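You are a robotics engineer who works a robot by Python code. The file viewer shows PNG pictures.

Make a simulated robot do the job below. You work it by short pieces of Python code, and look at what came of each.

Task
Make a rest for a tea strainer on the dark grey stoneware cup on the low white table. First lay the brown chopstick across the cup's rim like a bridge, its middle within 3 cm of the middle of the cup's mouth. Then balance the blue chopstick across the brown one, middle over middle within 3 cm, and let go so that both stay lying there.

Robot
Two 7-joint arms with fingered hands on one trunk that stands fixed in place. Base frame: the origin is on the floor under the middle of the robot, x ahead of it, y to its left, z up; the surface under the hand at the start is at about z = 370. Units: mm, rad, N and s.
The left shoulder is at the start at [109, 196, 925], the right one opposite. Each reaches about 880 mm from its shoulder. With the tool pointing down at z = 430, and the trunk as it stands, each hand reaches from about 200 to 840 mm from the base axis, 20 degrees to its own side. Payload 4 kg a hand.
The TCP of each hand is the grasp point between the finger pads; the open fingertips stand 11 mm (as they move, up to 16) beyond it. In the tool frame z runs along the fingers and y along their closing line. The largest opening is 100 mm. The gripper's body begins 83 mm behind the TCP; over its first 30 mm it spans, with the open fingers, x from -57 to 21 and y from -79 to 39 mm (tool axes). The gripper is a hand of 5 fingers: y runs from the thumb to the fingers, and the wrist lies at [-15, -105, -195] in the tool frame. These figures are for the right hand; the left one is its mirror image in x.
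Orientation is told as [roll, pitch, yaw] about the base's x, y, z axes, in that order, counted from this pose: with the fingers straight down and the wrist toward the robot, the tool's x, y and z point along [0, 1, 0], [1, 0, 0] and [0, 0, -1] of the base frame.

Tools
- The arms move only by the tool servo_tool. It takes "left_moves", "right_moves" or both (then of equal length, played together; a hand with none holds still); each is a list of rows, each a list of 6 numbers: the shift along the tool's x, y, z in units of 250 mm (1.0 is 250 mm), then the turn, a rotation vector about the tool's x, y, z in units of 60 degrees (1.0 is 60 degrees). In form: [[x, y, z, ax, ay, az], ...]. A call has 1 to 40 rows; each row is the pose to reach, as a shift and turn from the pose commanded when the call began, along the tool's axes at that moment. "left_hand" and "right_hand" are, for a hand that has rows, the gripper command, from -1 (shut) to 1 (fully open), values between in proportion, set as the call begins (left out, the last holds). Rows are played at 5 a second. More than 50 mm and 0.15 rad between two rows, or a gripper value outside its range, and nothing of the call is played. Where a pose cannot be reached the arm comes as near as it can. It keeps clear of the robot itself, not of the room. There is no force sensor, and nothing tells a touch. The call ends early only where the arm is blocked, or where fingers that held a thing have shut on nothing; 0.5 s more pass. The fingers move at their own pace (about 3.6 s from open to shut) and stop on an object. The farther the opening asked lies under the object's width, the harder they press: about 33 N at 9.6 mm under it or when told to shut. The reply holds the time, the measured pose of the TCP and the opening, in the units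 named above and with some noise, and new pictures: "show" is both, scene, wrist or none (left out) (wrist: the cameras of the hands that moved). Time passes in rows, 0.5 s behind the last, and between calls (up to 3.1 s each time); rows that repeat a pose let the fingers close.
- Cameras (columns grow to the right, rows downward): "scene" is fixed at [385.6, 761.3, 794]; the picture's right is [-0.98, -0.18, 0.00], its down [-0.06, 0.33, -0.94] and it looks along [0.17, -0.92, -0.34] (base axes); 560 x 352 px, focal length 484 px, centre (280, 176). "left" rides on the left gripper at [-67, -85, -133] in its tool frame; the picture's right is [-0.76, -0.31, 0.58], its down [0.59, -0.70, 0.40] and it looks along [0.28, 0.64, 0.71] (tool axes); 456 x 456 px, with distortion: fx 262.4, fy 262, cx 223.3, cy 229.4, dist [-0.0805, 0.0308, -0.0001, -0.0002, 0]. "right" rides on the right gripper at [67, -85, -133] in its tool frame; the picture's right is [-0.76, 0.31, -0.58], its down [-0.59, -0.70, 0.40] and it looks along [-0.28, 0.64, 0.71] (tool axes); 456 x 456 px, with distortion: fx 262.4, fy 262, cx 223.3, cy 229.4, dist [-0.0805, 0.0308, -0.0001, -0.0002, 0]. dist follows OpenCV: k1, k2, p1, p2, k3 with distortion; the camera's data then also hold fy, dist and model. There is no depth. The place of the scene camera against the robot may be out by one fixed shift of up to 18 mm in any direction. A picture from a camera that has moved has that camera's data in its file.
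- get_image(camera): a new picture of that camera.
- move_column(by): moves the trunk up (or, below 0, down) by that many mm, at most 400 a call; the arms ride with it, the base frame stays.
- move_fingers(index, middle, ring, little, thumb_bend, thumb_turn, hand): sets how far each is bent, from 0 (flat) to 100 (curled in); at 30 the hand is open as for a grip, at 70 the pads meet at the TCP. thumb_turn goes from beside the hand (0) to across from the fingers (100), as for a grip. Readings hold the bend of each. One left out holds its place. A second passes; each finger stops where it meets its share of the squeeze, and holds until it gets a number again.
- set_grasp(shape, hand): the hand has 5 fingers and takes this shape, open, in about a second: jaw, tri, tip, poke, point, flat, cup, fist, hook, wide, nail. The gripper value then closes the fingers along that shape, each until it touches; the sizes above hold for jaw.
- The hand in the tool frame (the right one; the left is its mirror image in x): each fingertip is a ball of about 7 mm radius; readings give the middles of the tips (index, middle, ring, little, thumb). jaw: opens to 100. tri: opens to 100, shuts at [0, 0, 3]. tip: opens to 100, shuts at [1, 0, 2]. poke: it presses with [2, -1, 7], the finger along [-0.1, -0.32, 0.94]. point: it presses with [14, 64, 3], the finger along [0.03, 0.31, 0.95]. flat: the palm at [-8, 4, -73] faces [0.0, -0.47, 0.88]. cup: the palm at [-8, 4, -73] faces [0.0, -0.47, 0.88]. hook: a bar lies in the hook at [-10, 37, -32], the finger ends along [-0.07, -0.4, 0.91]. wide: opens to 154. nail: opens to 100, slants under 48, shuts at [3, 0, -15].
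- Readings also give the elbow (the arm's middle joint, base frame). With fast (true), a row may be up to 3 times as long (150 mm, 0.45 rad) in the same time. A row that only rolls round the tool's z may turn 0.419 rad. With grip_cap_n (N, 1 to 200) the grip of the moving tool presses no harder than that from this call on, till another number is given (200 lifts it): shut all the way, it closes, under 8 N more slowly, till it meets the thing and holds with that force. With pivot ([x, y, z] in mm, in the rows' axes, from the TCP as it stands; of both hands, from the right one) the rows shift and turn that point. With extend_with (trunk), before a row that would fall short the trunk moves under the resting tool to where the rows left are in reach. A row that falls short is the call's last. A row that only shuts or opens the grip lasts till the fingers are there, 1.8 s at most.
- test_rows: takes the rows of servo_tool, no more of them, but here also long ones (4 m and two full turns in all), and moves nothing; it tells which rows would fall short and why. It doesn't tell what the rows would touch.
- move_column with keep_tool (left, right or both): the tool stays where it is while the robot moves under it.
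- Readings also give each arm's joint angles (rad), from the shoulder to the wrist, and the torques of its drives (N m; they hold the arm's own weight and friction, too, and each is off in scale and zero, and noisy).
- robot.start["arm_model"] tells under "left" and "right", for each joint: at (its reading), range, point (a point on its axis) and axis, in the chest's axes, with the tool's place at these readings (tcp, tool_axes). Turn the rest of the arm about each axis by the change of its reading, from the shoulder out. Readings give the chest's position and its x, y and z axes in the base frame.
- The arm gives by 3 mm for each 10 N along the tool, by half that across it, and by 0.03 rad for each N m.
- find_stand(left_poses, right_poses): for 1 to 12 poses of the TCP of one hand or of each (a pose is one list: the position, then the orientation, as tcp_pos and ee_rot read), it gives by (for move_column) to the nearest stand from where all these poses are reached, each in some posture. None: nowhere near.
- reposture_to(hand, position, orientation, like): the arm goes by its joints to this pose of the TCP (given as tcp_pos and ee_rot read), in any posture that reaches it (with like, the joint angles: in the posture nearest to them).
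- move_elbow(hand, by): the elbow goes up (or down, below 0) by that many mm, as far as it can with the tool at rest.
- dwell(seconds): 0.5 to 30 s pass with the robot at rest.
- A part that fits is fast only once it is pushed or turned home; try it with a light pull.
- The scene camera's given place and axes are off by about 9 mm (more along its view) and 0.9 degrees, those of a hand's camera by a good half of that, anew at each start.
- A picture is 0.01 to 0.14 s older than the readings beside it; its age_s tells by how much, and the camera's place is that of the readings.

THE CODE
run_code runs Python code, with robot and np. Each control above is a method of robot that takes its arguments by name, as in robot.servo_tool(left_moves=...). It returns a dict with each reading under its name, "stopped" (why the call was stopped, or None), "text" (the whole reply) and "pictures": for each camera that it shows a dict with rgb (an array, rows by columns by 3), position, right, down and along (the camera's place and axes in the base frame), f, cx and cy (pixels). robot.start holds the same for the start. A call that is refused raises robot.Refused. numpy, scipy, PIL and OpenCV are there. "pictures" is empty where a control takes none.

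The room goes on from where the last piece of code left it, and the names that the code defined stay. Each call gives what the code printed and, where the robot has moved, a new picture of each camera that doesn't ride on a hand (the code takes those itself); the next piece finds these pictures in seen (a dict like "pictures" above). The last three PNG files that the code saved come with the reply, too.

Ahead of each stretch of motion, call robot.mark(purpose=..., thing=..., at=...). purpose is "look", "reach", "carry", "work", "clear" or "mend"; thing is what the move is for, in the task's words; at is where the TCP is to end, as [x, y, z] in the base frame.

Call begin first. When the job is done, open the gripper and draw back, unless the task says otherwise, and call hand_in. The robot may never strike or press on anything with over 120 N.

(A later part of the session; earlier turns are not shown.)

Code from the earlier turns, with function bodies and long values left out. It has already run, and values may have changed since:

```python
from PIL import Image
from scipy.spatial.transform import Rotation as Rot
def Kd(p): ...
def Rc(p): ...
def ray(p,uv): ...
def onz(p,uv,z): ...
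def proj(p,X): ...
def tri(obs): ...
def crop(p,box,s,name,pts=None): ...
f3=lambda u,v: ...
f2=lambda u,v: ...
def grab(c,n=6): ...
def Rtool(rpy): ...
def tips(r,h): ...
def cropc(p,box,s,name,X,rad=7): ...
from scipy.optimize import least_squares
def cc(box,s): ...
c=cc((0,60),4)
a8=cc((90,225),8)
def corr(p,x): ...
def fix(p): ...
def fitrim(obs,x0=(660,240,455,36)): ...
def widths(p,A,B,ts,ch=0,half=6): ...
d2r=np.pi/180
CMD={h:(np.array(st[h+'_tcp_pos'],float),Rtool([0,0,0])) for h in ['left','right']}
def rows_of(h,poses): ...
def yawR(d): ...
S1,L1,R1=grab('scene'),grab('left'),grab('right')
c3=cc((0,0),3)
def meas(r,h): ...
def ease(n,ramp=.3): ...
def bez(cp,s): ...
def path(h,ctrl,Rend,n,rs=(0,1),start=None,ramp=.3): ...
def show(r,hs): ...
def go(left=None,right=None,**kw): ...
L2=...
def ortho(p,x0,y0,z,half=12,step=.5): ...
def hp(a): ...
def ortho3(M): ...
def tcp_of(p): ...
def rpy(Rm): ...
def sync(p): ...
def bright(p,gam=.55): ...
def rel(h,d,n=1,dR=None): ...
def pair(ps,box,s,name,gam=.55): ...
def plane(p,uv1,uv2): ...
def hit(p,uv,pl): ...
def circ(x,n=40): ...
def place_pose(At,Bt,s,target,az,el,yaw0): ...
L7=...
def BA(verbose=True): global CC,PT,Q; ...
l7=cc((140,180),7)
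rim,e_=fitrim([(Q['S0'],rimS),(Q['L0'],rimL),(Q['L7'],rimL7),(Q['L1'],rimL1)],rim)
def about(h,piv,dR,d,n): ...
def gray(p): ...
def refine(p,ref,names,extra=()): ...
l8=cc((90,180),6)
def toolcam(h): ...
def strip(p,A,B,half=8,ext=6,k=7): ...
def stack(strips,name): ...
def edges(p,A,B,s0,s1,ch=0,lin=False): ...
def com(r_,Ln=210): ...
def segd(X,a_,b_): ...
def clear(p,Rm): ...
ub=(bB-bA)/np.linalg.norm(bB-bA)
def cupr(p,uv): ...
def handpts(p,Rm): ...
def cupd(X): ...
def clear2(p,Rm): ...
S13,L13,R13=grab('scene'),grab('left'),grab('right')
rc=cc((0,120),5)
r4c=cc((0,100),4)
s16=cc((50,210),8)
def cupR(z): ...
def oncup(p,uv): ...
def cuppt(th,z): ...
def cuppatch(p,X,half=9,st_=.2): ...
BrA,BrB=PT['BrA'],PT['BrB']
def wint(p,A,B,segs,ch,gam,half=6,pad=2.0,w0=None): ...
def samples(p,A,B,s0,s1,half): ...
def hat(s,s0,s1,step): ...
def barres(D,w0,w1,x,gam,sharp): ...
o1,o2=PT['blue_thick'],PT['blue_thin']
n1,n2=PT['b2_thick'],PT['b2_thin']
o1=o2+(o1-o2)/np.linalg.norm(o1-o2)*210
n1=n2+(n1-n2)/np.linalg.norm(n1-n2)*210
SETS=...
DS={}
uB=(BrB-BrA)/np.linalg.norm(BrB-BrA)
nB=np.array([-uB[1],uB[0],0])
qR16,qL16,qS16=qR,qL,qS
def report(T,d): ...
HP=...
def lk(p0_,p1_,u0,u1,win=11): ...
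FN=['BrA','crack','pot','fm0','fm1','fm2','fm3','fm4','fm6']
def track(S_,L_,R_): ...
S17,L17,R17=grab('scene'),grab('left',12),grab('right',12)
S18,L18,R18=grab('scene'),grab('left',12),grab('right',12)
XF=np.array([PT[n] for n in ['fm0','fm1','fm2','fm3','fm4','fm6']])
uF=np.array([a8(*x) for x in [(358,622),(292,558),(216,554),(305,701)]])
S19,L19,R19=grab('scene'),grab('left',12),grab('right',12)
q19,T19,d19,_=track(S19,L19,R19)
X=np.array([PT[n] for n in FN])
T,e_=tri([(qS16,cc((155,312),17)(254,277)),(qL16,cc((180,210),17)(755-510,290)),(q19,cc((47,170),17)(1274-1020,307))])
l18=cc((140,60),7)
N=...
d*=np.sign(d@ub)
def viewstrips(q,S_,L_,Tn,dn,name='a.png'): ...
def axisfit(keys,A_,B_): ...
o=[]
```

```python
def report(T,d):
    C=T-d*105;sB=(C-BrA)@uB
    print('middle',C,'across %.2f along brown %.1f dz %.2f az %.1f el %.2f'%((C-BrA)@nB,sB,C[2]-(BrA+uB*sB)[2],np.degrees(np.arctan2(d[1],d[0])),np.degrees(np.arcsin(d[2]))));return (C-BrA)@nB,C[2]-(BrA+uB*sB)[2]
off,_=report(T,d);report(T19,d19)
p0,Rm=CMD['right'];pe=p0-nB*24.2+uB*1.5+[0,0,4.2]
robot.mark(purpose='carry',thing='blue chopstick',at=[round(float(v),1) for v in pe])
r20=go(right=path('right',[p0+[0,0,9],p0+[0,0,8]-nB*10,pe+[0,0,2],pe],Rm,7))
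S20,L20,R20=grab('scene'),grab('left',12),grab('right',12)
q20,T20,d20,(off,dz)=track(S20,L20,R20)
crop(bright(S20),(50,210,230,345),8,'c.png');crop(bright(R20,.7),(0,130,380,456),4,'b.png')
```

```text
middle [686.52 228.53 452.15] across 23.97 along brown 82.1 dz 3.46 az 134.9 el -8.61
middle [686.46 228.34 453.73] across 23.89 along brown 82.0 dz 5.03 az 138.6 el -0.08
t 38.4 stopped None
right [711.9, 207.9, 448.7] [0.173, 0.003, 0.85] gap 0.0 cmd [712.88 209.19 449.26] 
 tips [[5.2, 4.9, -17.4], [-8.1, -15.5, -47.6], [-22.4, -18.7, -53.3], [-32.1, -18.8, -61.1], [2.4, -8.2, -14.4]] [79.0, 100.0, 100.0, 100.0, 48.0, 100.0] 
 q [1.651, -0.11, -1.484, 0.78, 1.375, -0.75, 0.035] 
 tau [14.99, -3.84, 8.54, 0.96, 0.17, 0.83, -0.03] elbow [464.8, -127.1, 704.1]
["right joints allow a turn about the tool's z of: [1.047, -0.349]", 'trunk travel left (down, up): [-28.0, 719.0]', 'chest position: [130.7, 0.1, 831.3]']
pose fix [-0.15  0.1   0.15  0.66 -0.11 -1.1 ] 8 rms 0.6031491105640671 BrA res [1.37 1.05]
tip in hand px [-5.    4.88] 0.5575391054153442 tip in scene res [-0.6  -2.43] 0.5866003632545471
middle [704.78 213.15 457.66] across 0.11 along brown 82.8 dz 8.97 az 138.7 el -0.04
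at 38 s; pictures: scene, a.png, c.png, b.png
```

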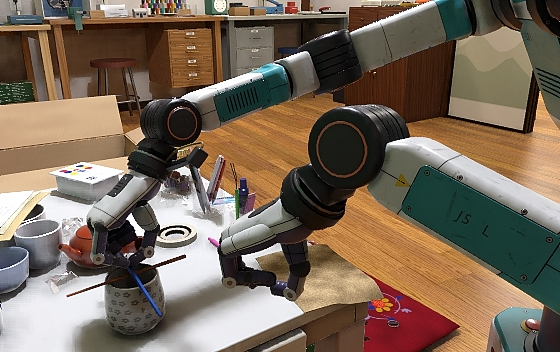

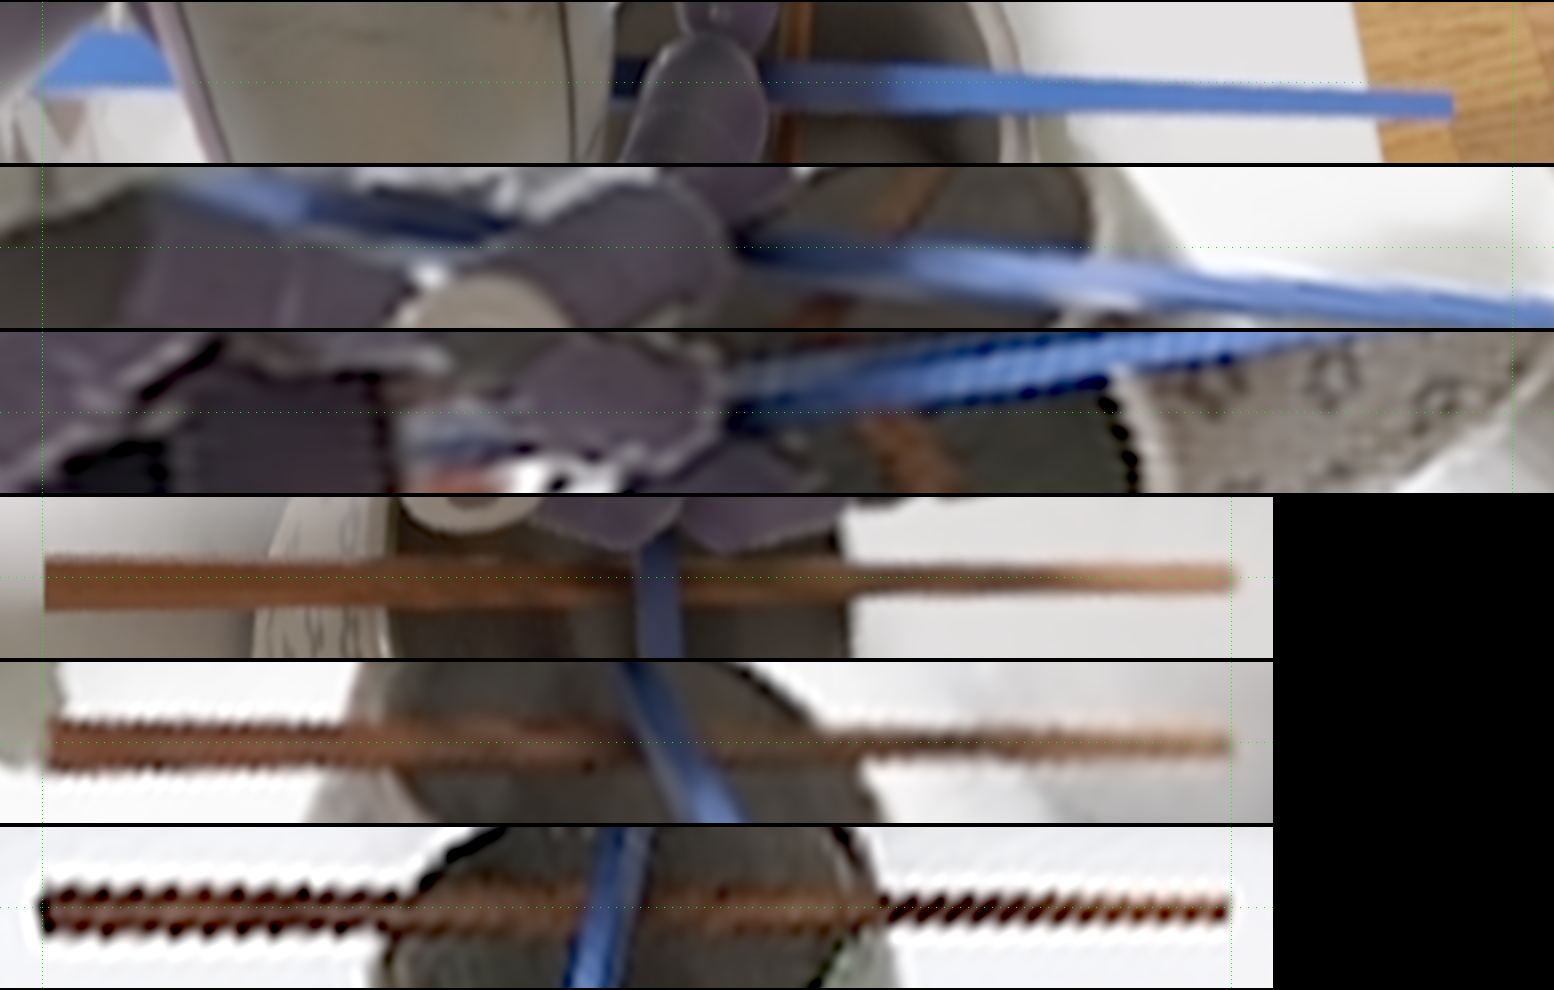

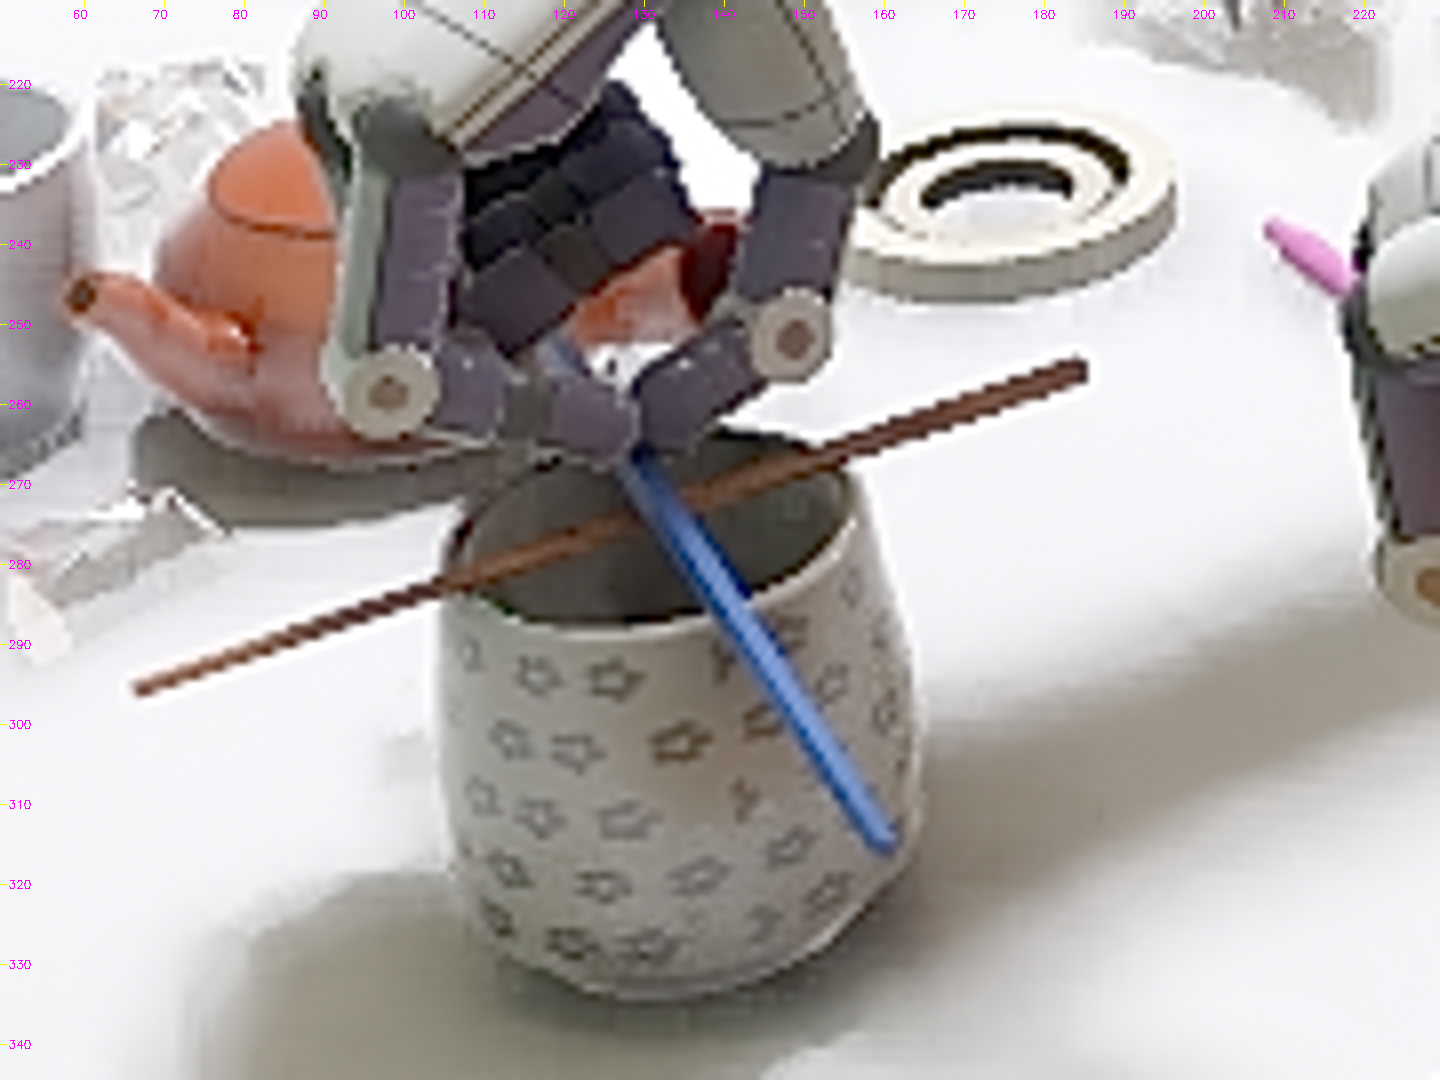

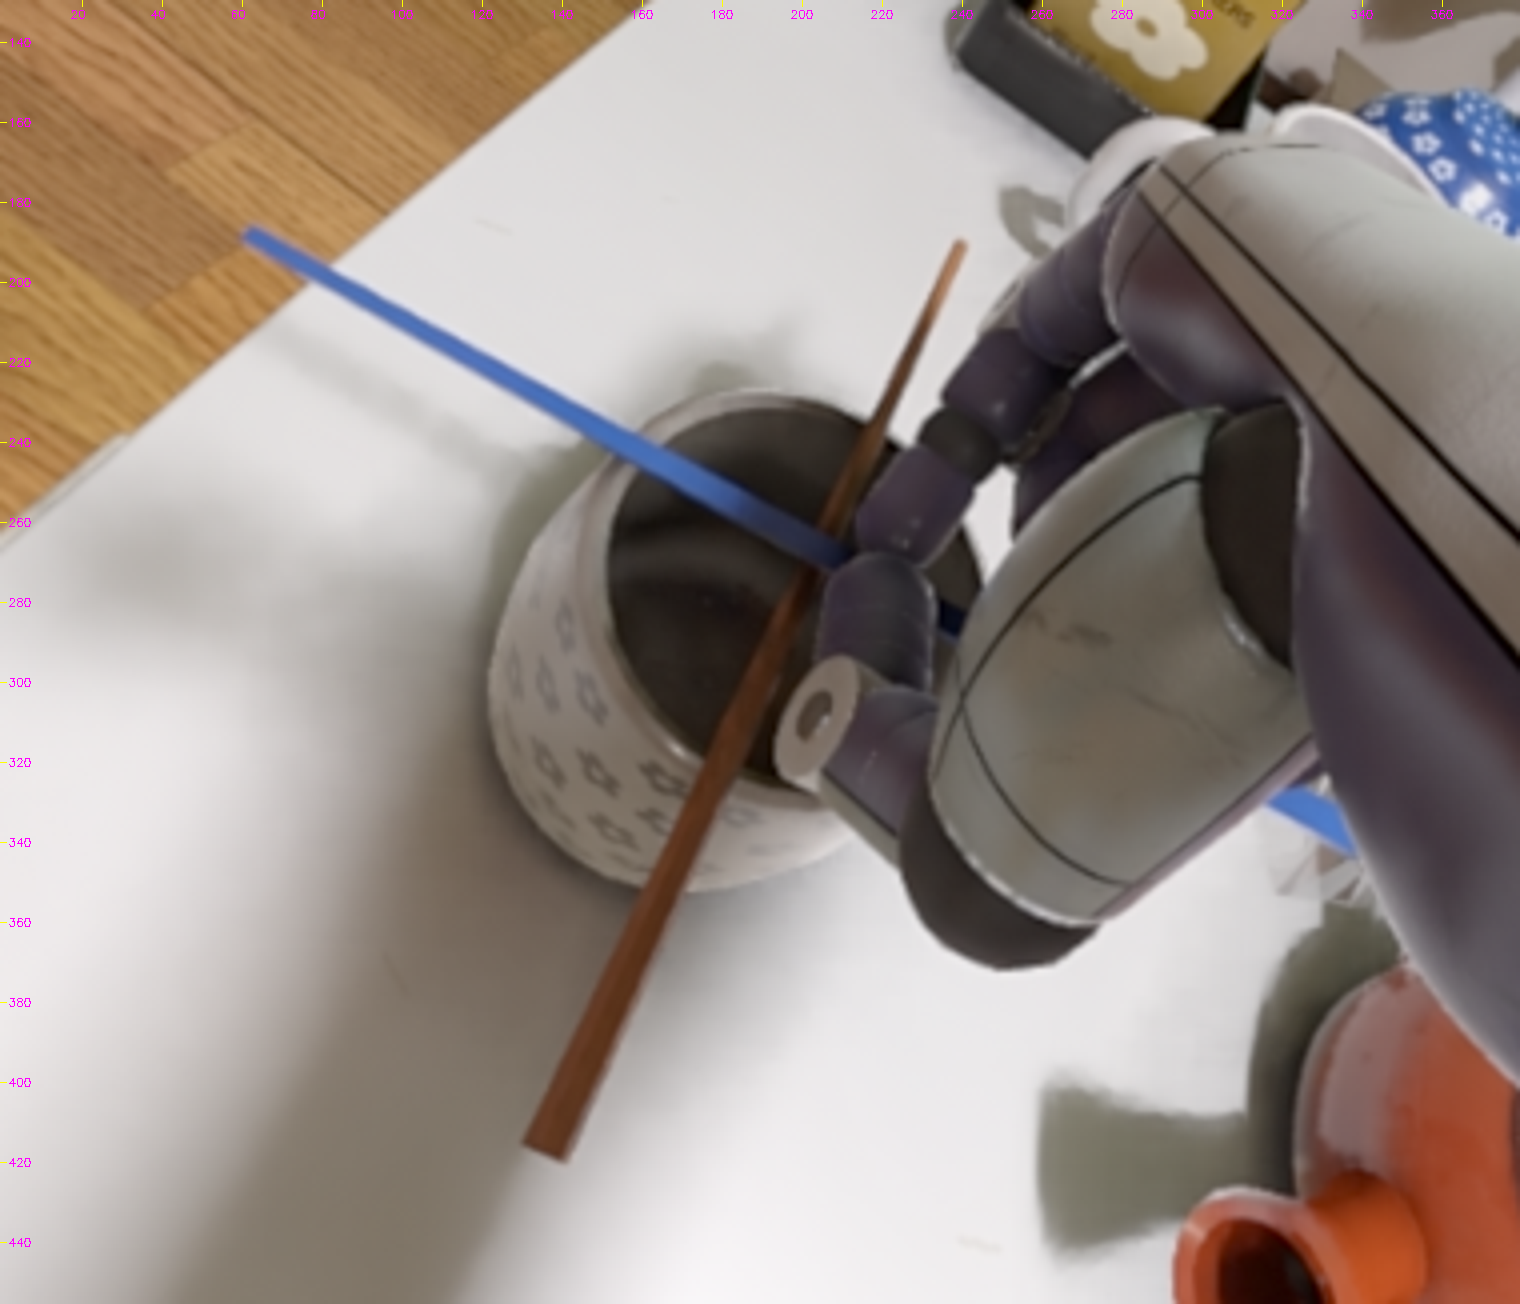

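```python
r20c=cc((0,130),4)
def fitblue(q,tipR,lineR,tipS,lineS,tipL,lineL):
    T,e_=tri([(qS16,tipS),(q,tipR)]+([(qL16,tipL)] if tipL else []));print('tip',T,e_)
    N=np.array([plane(qL16,*lineL)[1],3*plane(q,tipR,lineR)[1],plane(qS16,tipS,lineS)[1]])
    d=np.linalg.svd(N)[2][2];d*=np.sign(d@ub);return T,d
mvq=lambda qa,qb,Y: qb['position']+(np.atleast_2d(Y)-qa['position'])@Rc(qa)@Rc(qb).T
Tt,dt=T.copy(),d.copy()
Tp=mvq(q19,q20,Tt)[0];dp=Tp-mvq(q19,q20,Tt-dt)[0];report(Tp,dp)
print(proj(q20,Tp),r20c(245,232),proj(qS16,Tp),s16(884,848))
BA_,e1_=tri([(q20,r20c(544,1151)),(qS16,lk(qS16,S20,proj(qS16,BrA),proj(qS16,BrA),9)[0,:2]),(qL16,lk(qL16,L20,proj(qL16,BrA),proj(qL16,BrA),9)[0,:2])])
BB_,e2_=tri([(q20,r20c(962,242)),(qS16,lk(qS16,S20,proj(qS16,BrB),proj(qS16,BrB),9)[0,:2]),(qL16,lk(qL16,L20,proj(qL16,BrB),proj(qL16,BrB),9)[0,:2])])
print((BA_-BrA)@nB,(BB_-BrB)@nB,BA_-BrA,BB_-BrB)
viewstrips(q20,S20,L20,Tp,dp)
C=Tp-dp*105
dR=Rot.from_rotvec(uB*8.3*d2r).as_matrix();print(dR@dp)
ps=about('right',C,dR,[0,0,.3],5);print(ps[-1][0],rpy(ps[-1][1]),clear2(*ps[-1]),clear2(*CMD['right']))
print(robot.test_rows(right_moves=rows_of('right',ps))['text'])
crop(bright(L20),(140,60,290,240),7,'b.png')
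```

```text
middle [704.84 213.34 456.09] across 0.19 along brown 82.9 dz 7.40 az 134.9 el -8.57
[[ 61.75 188.21]] (60.75, 187.5) [[160.16 315.71]] (160.0, 315.5)
0.7030626899205787 0.31322707810222067 [-0.37  0.64  0.07] [-0.18  0.27  0.2 ]
[-0.71  0.71 -0.  ]
[712.07 209.91 448.37] [18.53 -0.04 48.72] {'cup': 8, 'brown': 6, 'handle': 97, 'low': 454} {'cup': 9, 'brown': 6, 'handle': 103, 'low': 455}
every row is in reach
right fingertips at the last pose, as now bent (base frame): [[715.0, 212.0, 466.0], [719.0, 183.0, 490.0], [728.0, 169.0, 491.0], [737.0, 162.0, 496.0], [708.0, 201.0, 463.0]]
at 38 s; pictures: scene, a.png, b.png
```

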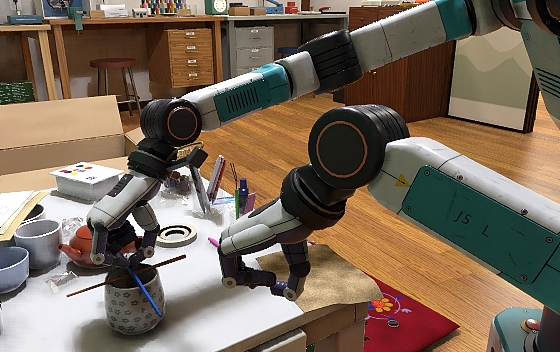

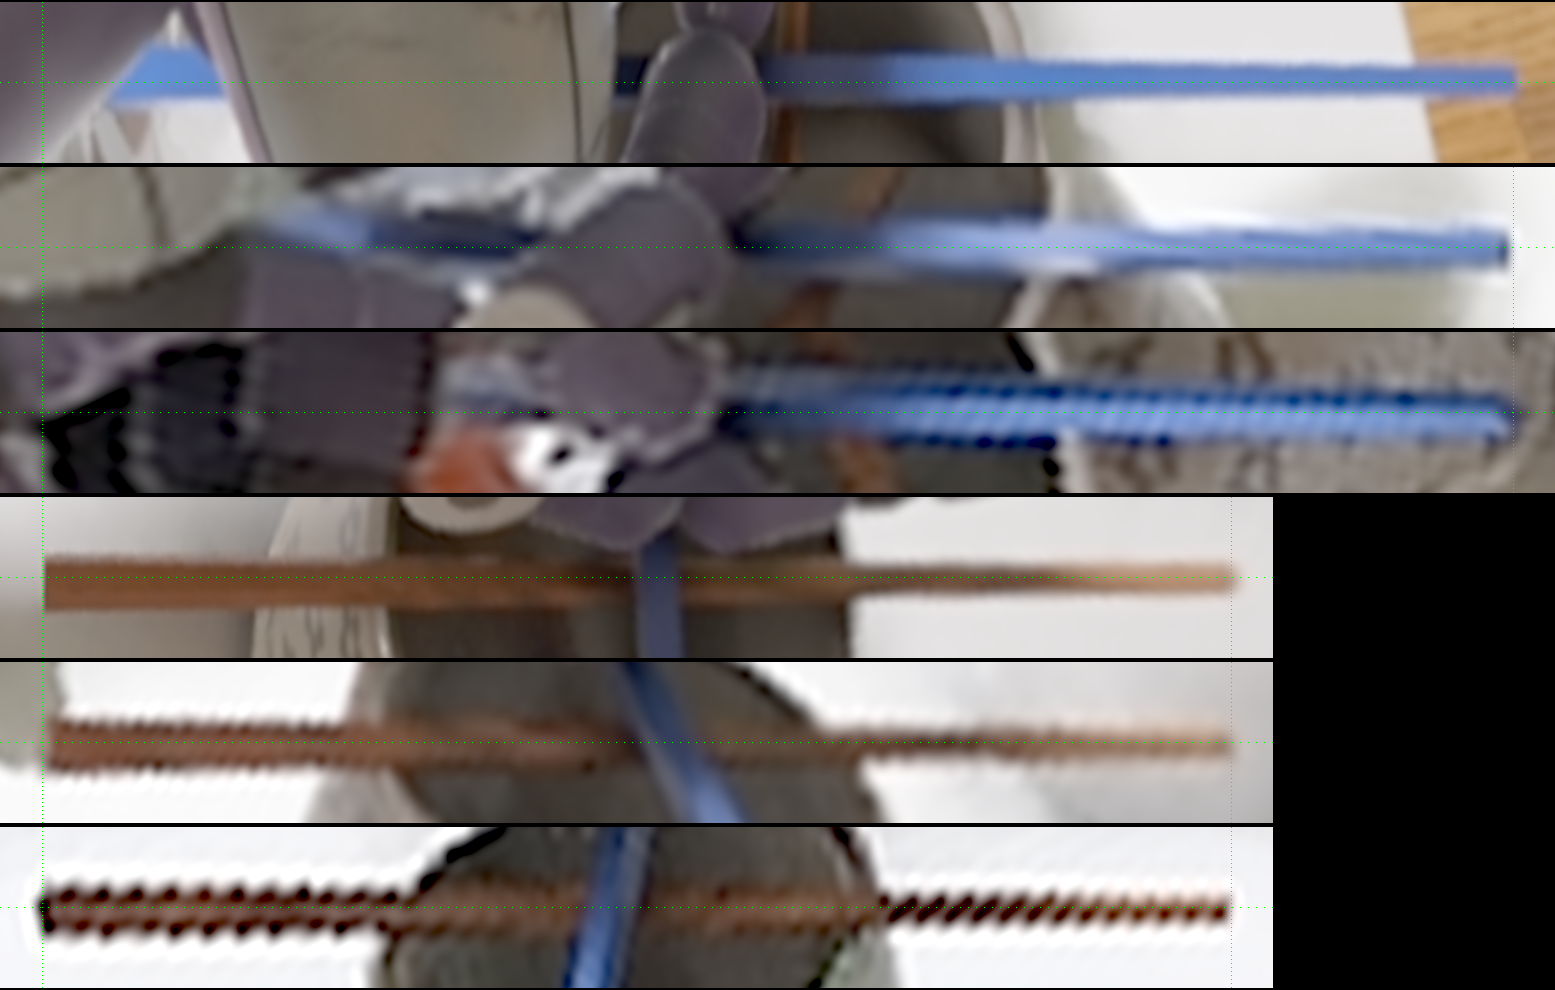

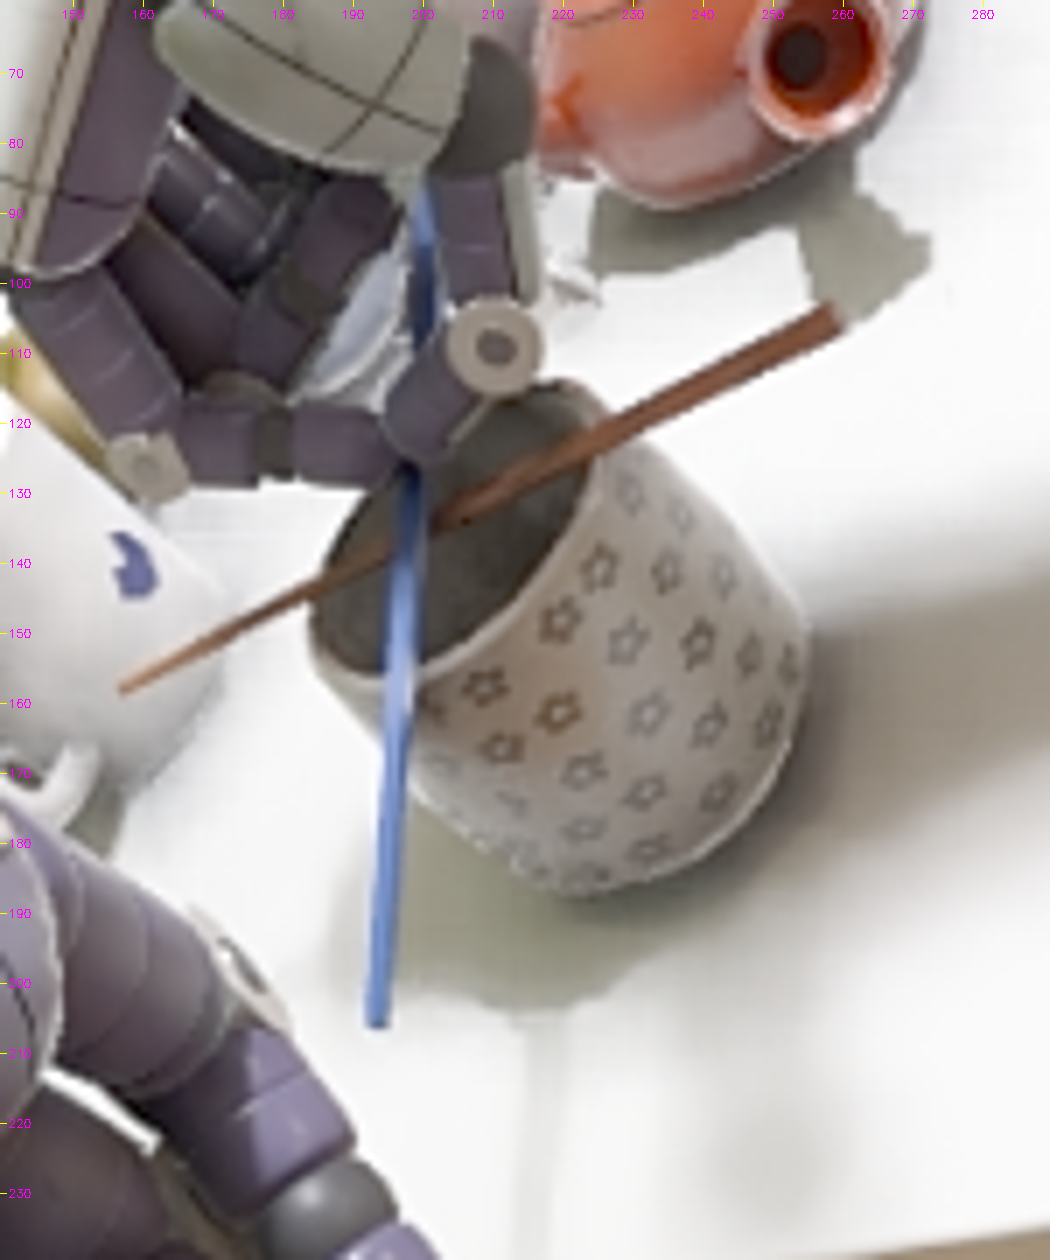

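```python
BrA,BrB=BA_,BB_;uB=(BrB-BrA)/np.linalg.norm(BrB-BrA);nB=np.array([-uB[1],uB[0],0])
ps=about('right',C,dR,[0,0,.2],6)
ps=[(p+[0,0,z],Rm) for (p,Rm),z in zip(ps,(.8,1.3,1.3,1,.4,0))]
r21=go(right=ps)
S21,L21,R21=grab('scene'),grab('left',12),grab('right',12)
def track2(S_,L_,R_,qref,Sref,Lref):
    q=fix(R_);X=np.array([BrA,BrB]+[PT[n] for n in FN[1:]]);H0=mvq(qR16,qref,HP)
    uR=lk(qref,R_,proj(qref,X),proj(q,X),13);ok=uR[:,2]>.8
    uS=lk(Sref,S_,proj(qS16,H0),proj(qS16,mvq(qref,q,H0)),9);uL=lk(Lref,L_,proj(qL16,H0),proj(qL16,mvq(qref,q,H0)),9)
    def res(x):
        qq=corr(q,x);Hn=mvq(qref,qq,H0);return np.r_[x/[.8,.8,.8,1.5,1.5,1.5],((proj(qq,X[ok])-uR[ok,:2])/.25).ravel(),((proj(qS16,Hn)-uS[:,:2])/.25).ravel(),((proj(qL16,Hn)-uL[:,:2])/.25).ravel()]
    s=least_squares(res,np.zeros(6),loss='soft_l1');print('pose fix',s.x,ok.sum(),'rms',s.fun[6:].std()*.25)
    for nm,q_,pr_,p in (('L',qL16,Lref,L_),('S',qS16,Sref,S_)):
        u_=proj(q_,[BrA,BrB]);print('brown moved px',nm,(lk(pr_,p,u_,u_,9)-np.c_[u_,np.zeros(2)]).ravel())
    return corr(q,s.x)
q21=track2(S21,L21,R21,q20,S20,L20)
T21=mvq(q20,q21,Tp)[0];d21=T21-mvq(q20,q21,Tp-dp)[0];report(T21,d21)
viewstrips(q21,S21,L21,T21,d21)
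crop(bright(S21),(50,210,230,345),8,'c.png');crop(bright(R21,.7),(0,130,380,456),4,'b.png')
```

```text
t 40.0 stopped None
right [711.6, 209.8, 446.4] [0.316, 0.002, 0.851] gap 0.0 cmd [712.07 209.91 448.27] 
 tips [[5.2, 4.9, -17.4], [-8.1, -15.5, -47.6], [-22.4, -18.7, -53.3], [-32.1, -18.8, -61.1], [2.4, -8.2, -14.4]] [79.0, 100.0, 100.0, 100.0, 48.0, 100.0] 
 q [1.637, -0.138, -1.436, 0.642, 1.613, -0.768, -0.166] 
 tau [15.87, -3.61, 7.35, 1.32, 0.27, 0.68, 0.06] elbow [461.7, -120.5, 700.1]
["right joints allow a turn about the tool's z of: [1.222, -0.175]", 'trunk travel left (down, up): [-28.0, 719.0]', 'chest position: [129.5, -0.0, 830.8]']
pose fix [-0.38  0.37 -1.23 -0.49 -0.05 -0.73] 4 rms 0.22246642170490336
brown moved px L [-0.25 -0.12  0.96 -0.12 -0.25  0.98]
brown moved px S [0. 0. 1. 0. 0. 1.]
middle [705.29 213.67 456.35] across -0.44 along brown 83.3 dz 7.52 az 135.0 el -0.38
at 40 s; pictures: scene, a.png, c.png, b.png
```

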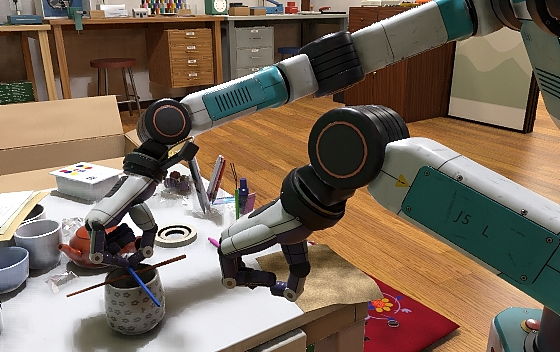

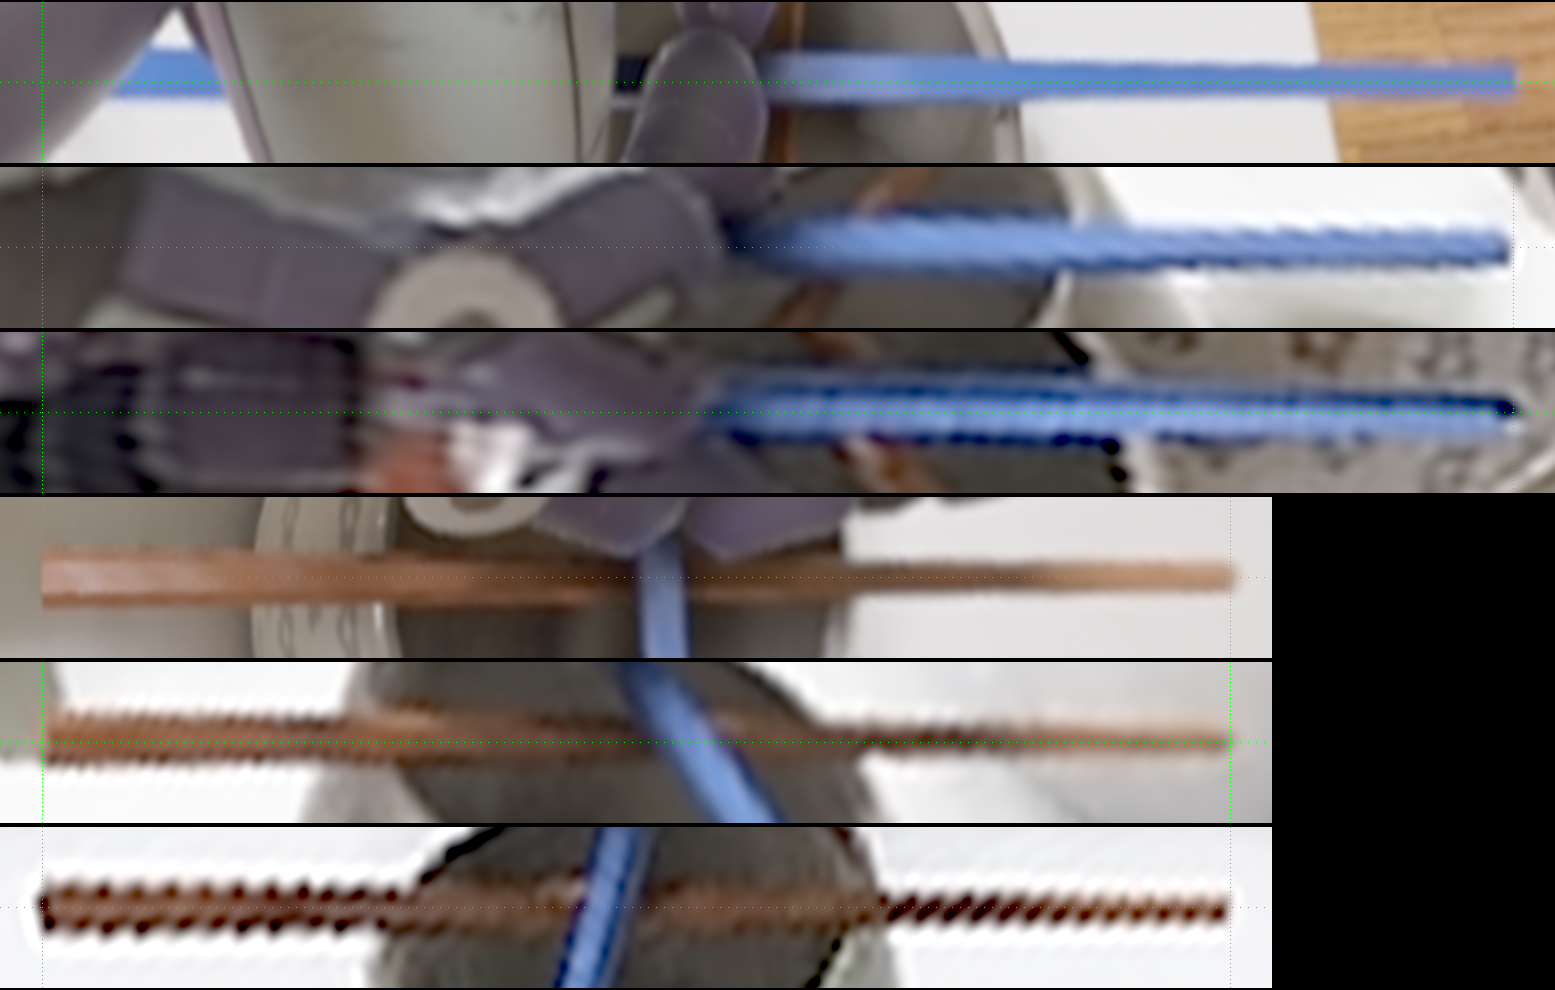

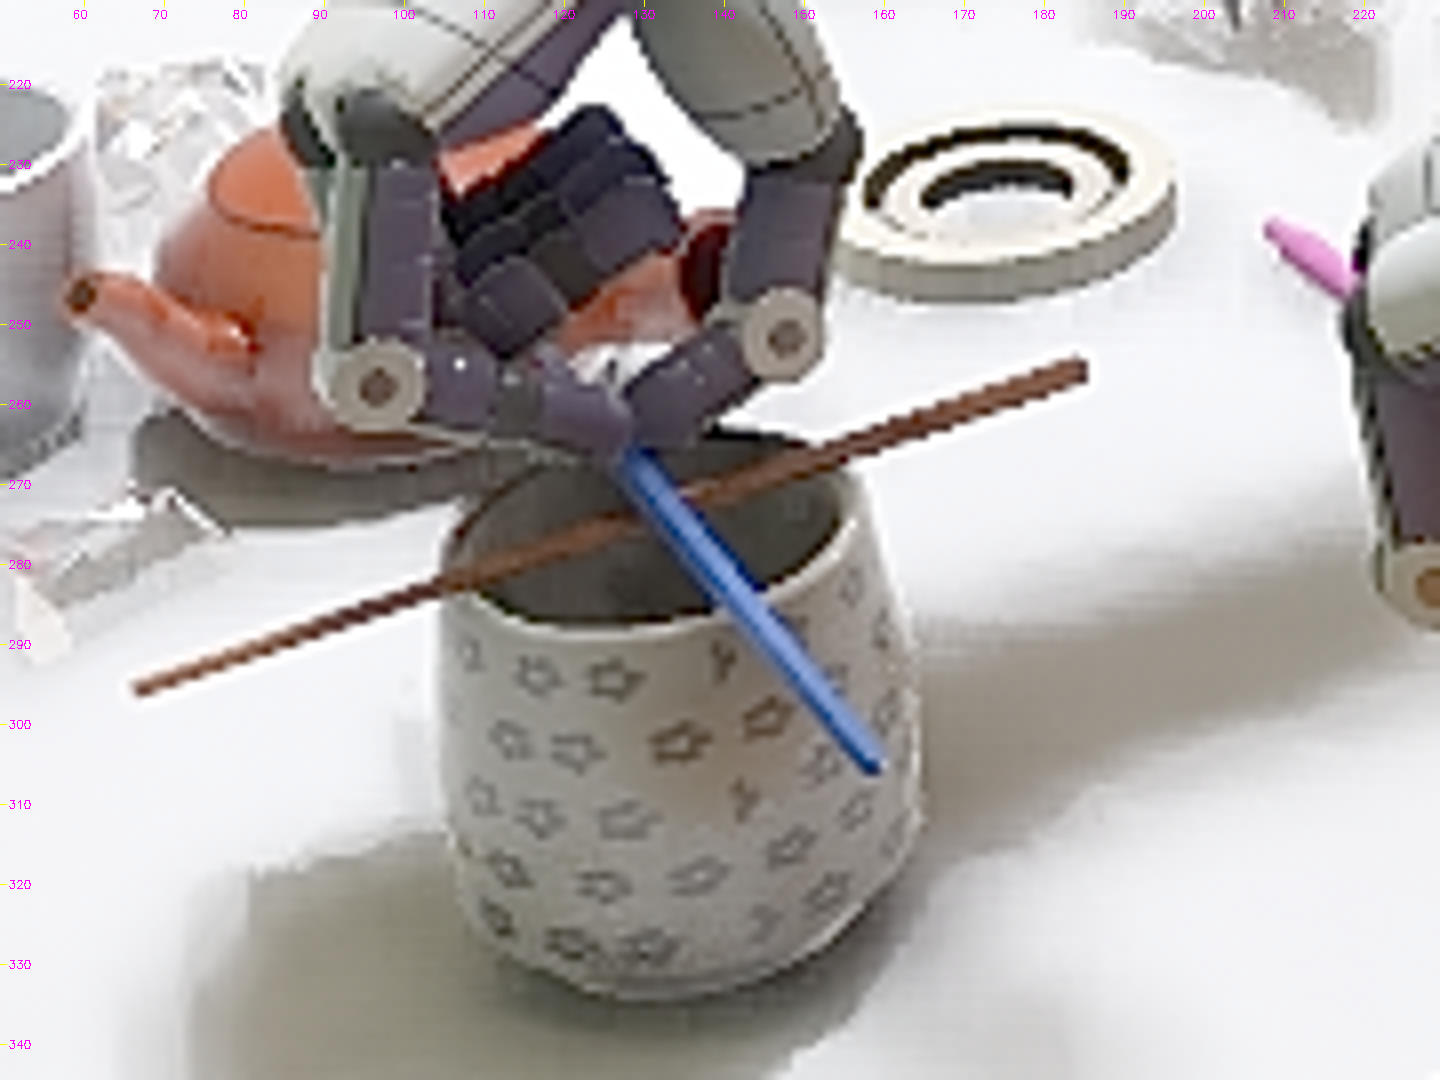

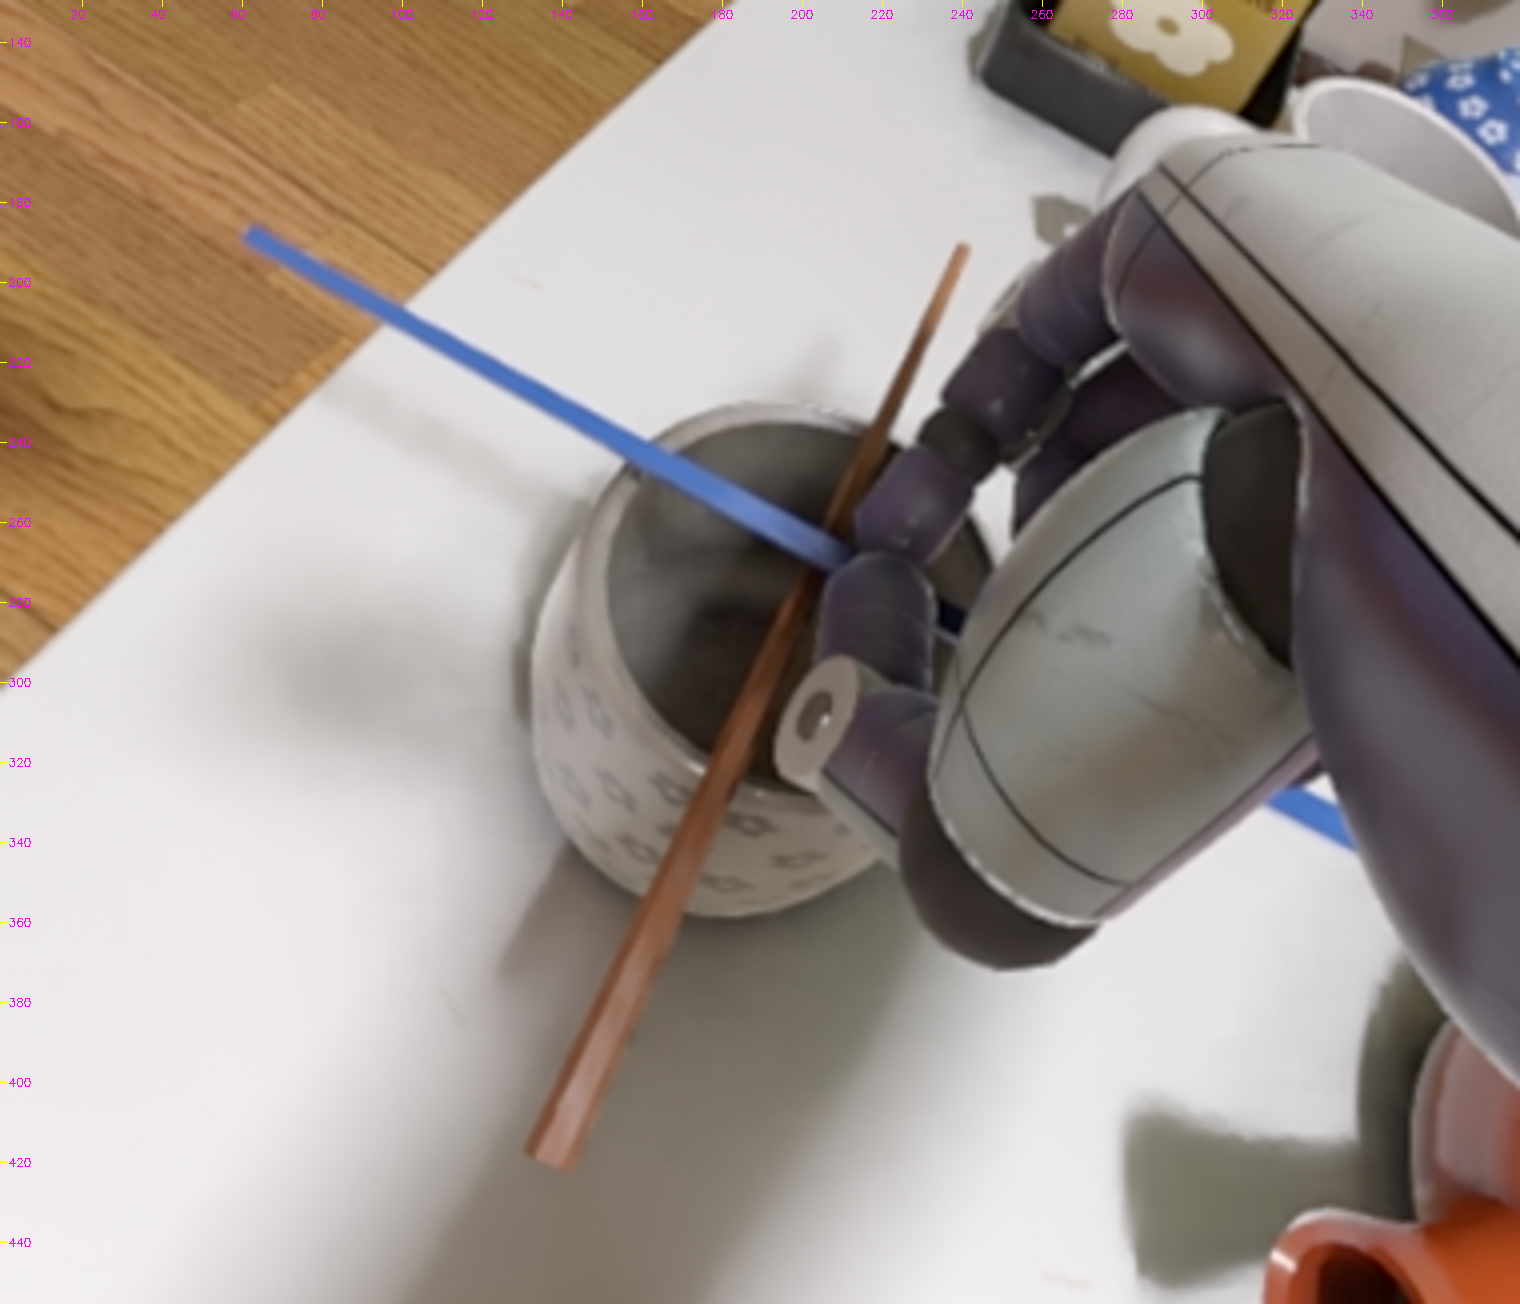

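```python
robot.mark(purpose='clear',thing='blue chopstick',at=[round(float(v),1) for v in CMD['right'][0]])
r22=go(right=[CMD['right']],right_hand=-0.70)
S22,L22,R22=grab('scene'),grab('left',12),grab('right',12)
crop(bright(S22),(50,210,230,345),8,'c.png');crop(bright(R22,.7),(0,130,380,456),4,'b.png');crop(bright(L22),(140,60,290,240),7,'a.png')
```

```text
t 41.5 stopped None
right [711.7, 209.5, 446.7] [0.316, 0.002, 0.85] gap 14.9 cmd [712.07 209.91 448.27] 
 tips [[2.7, 15.2, -13.4], [-9.0, -11.6, -32.7], [-23.4, -16.7, -41.0], [-32.4, -16.3, -49.7], [2.6, -15.8, -15.3]] [74.0, 91.0, 94.0, 96.0, 48.0, 100.0] 
 q [1.637, -0.138, -1.436, 0.642, 1.611, -0.768, -0.164] 
 tau [15.6, -4.52, 7.08, 1.16, 0.3, 0.69, 0.0] elbow [461.7, -120.5, 700.1]
["right joints allow a turn about the tool's z of: [1.222, -0.175]", 'trunk travel left (down, up): [-28.0, 719.0]', 'chest position: [129.3, -0.0, 830.9]']
at 42 s; pictures: scene, c.png, b.png, a.png
```

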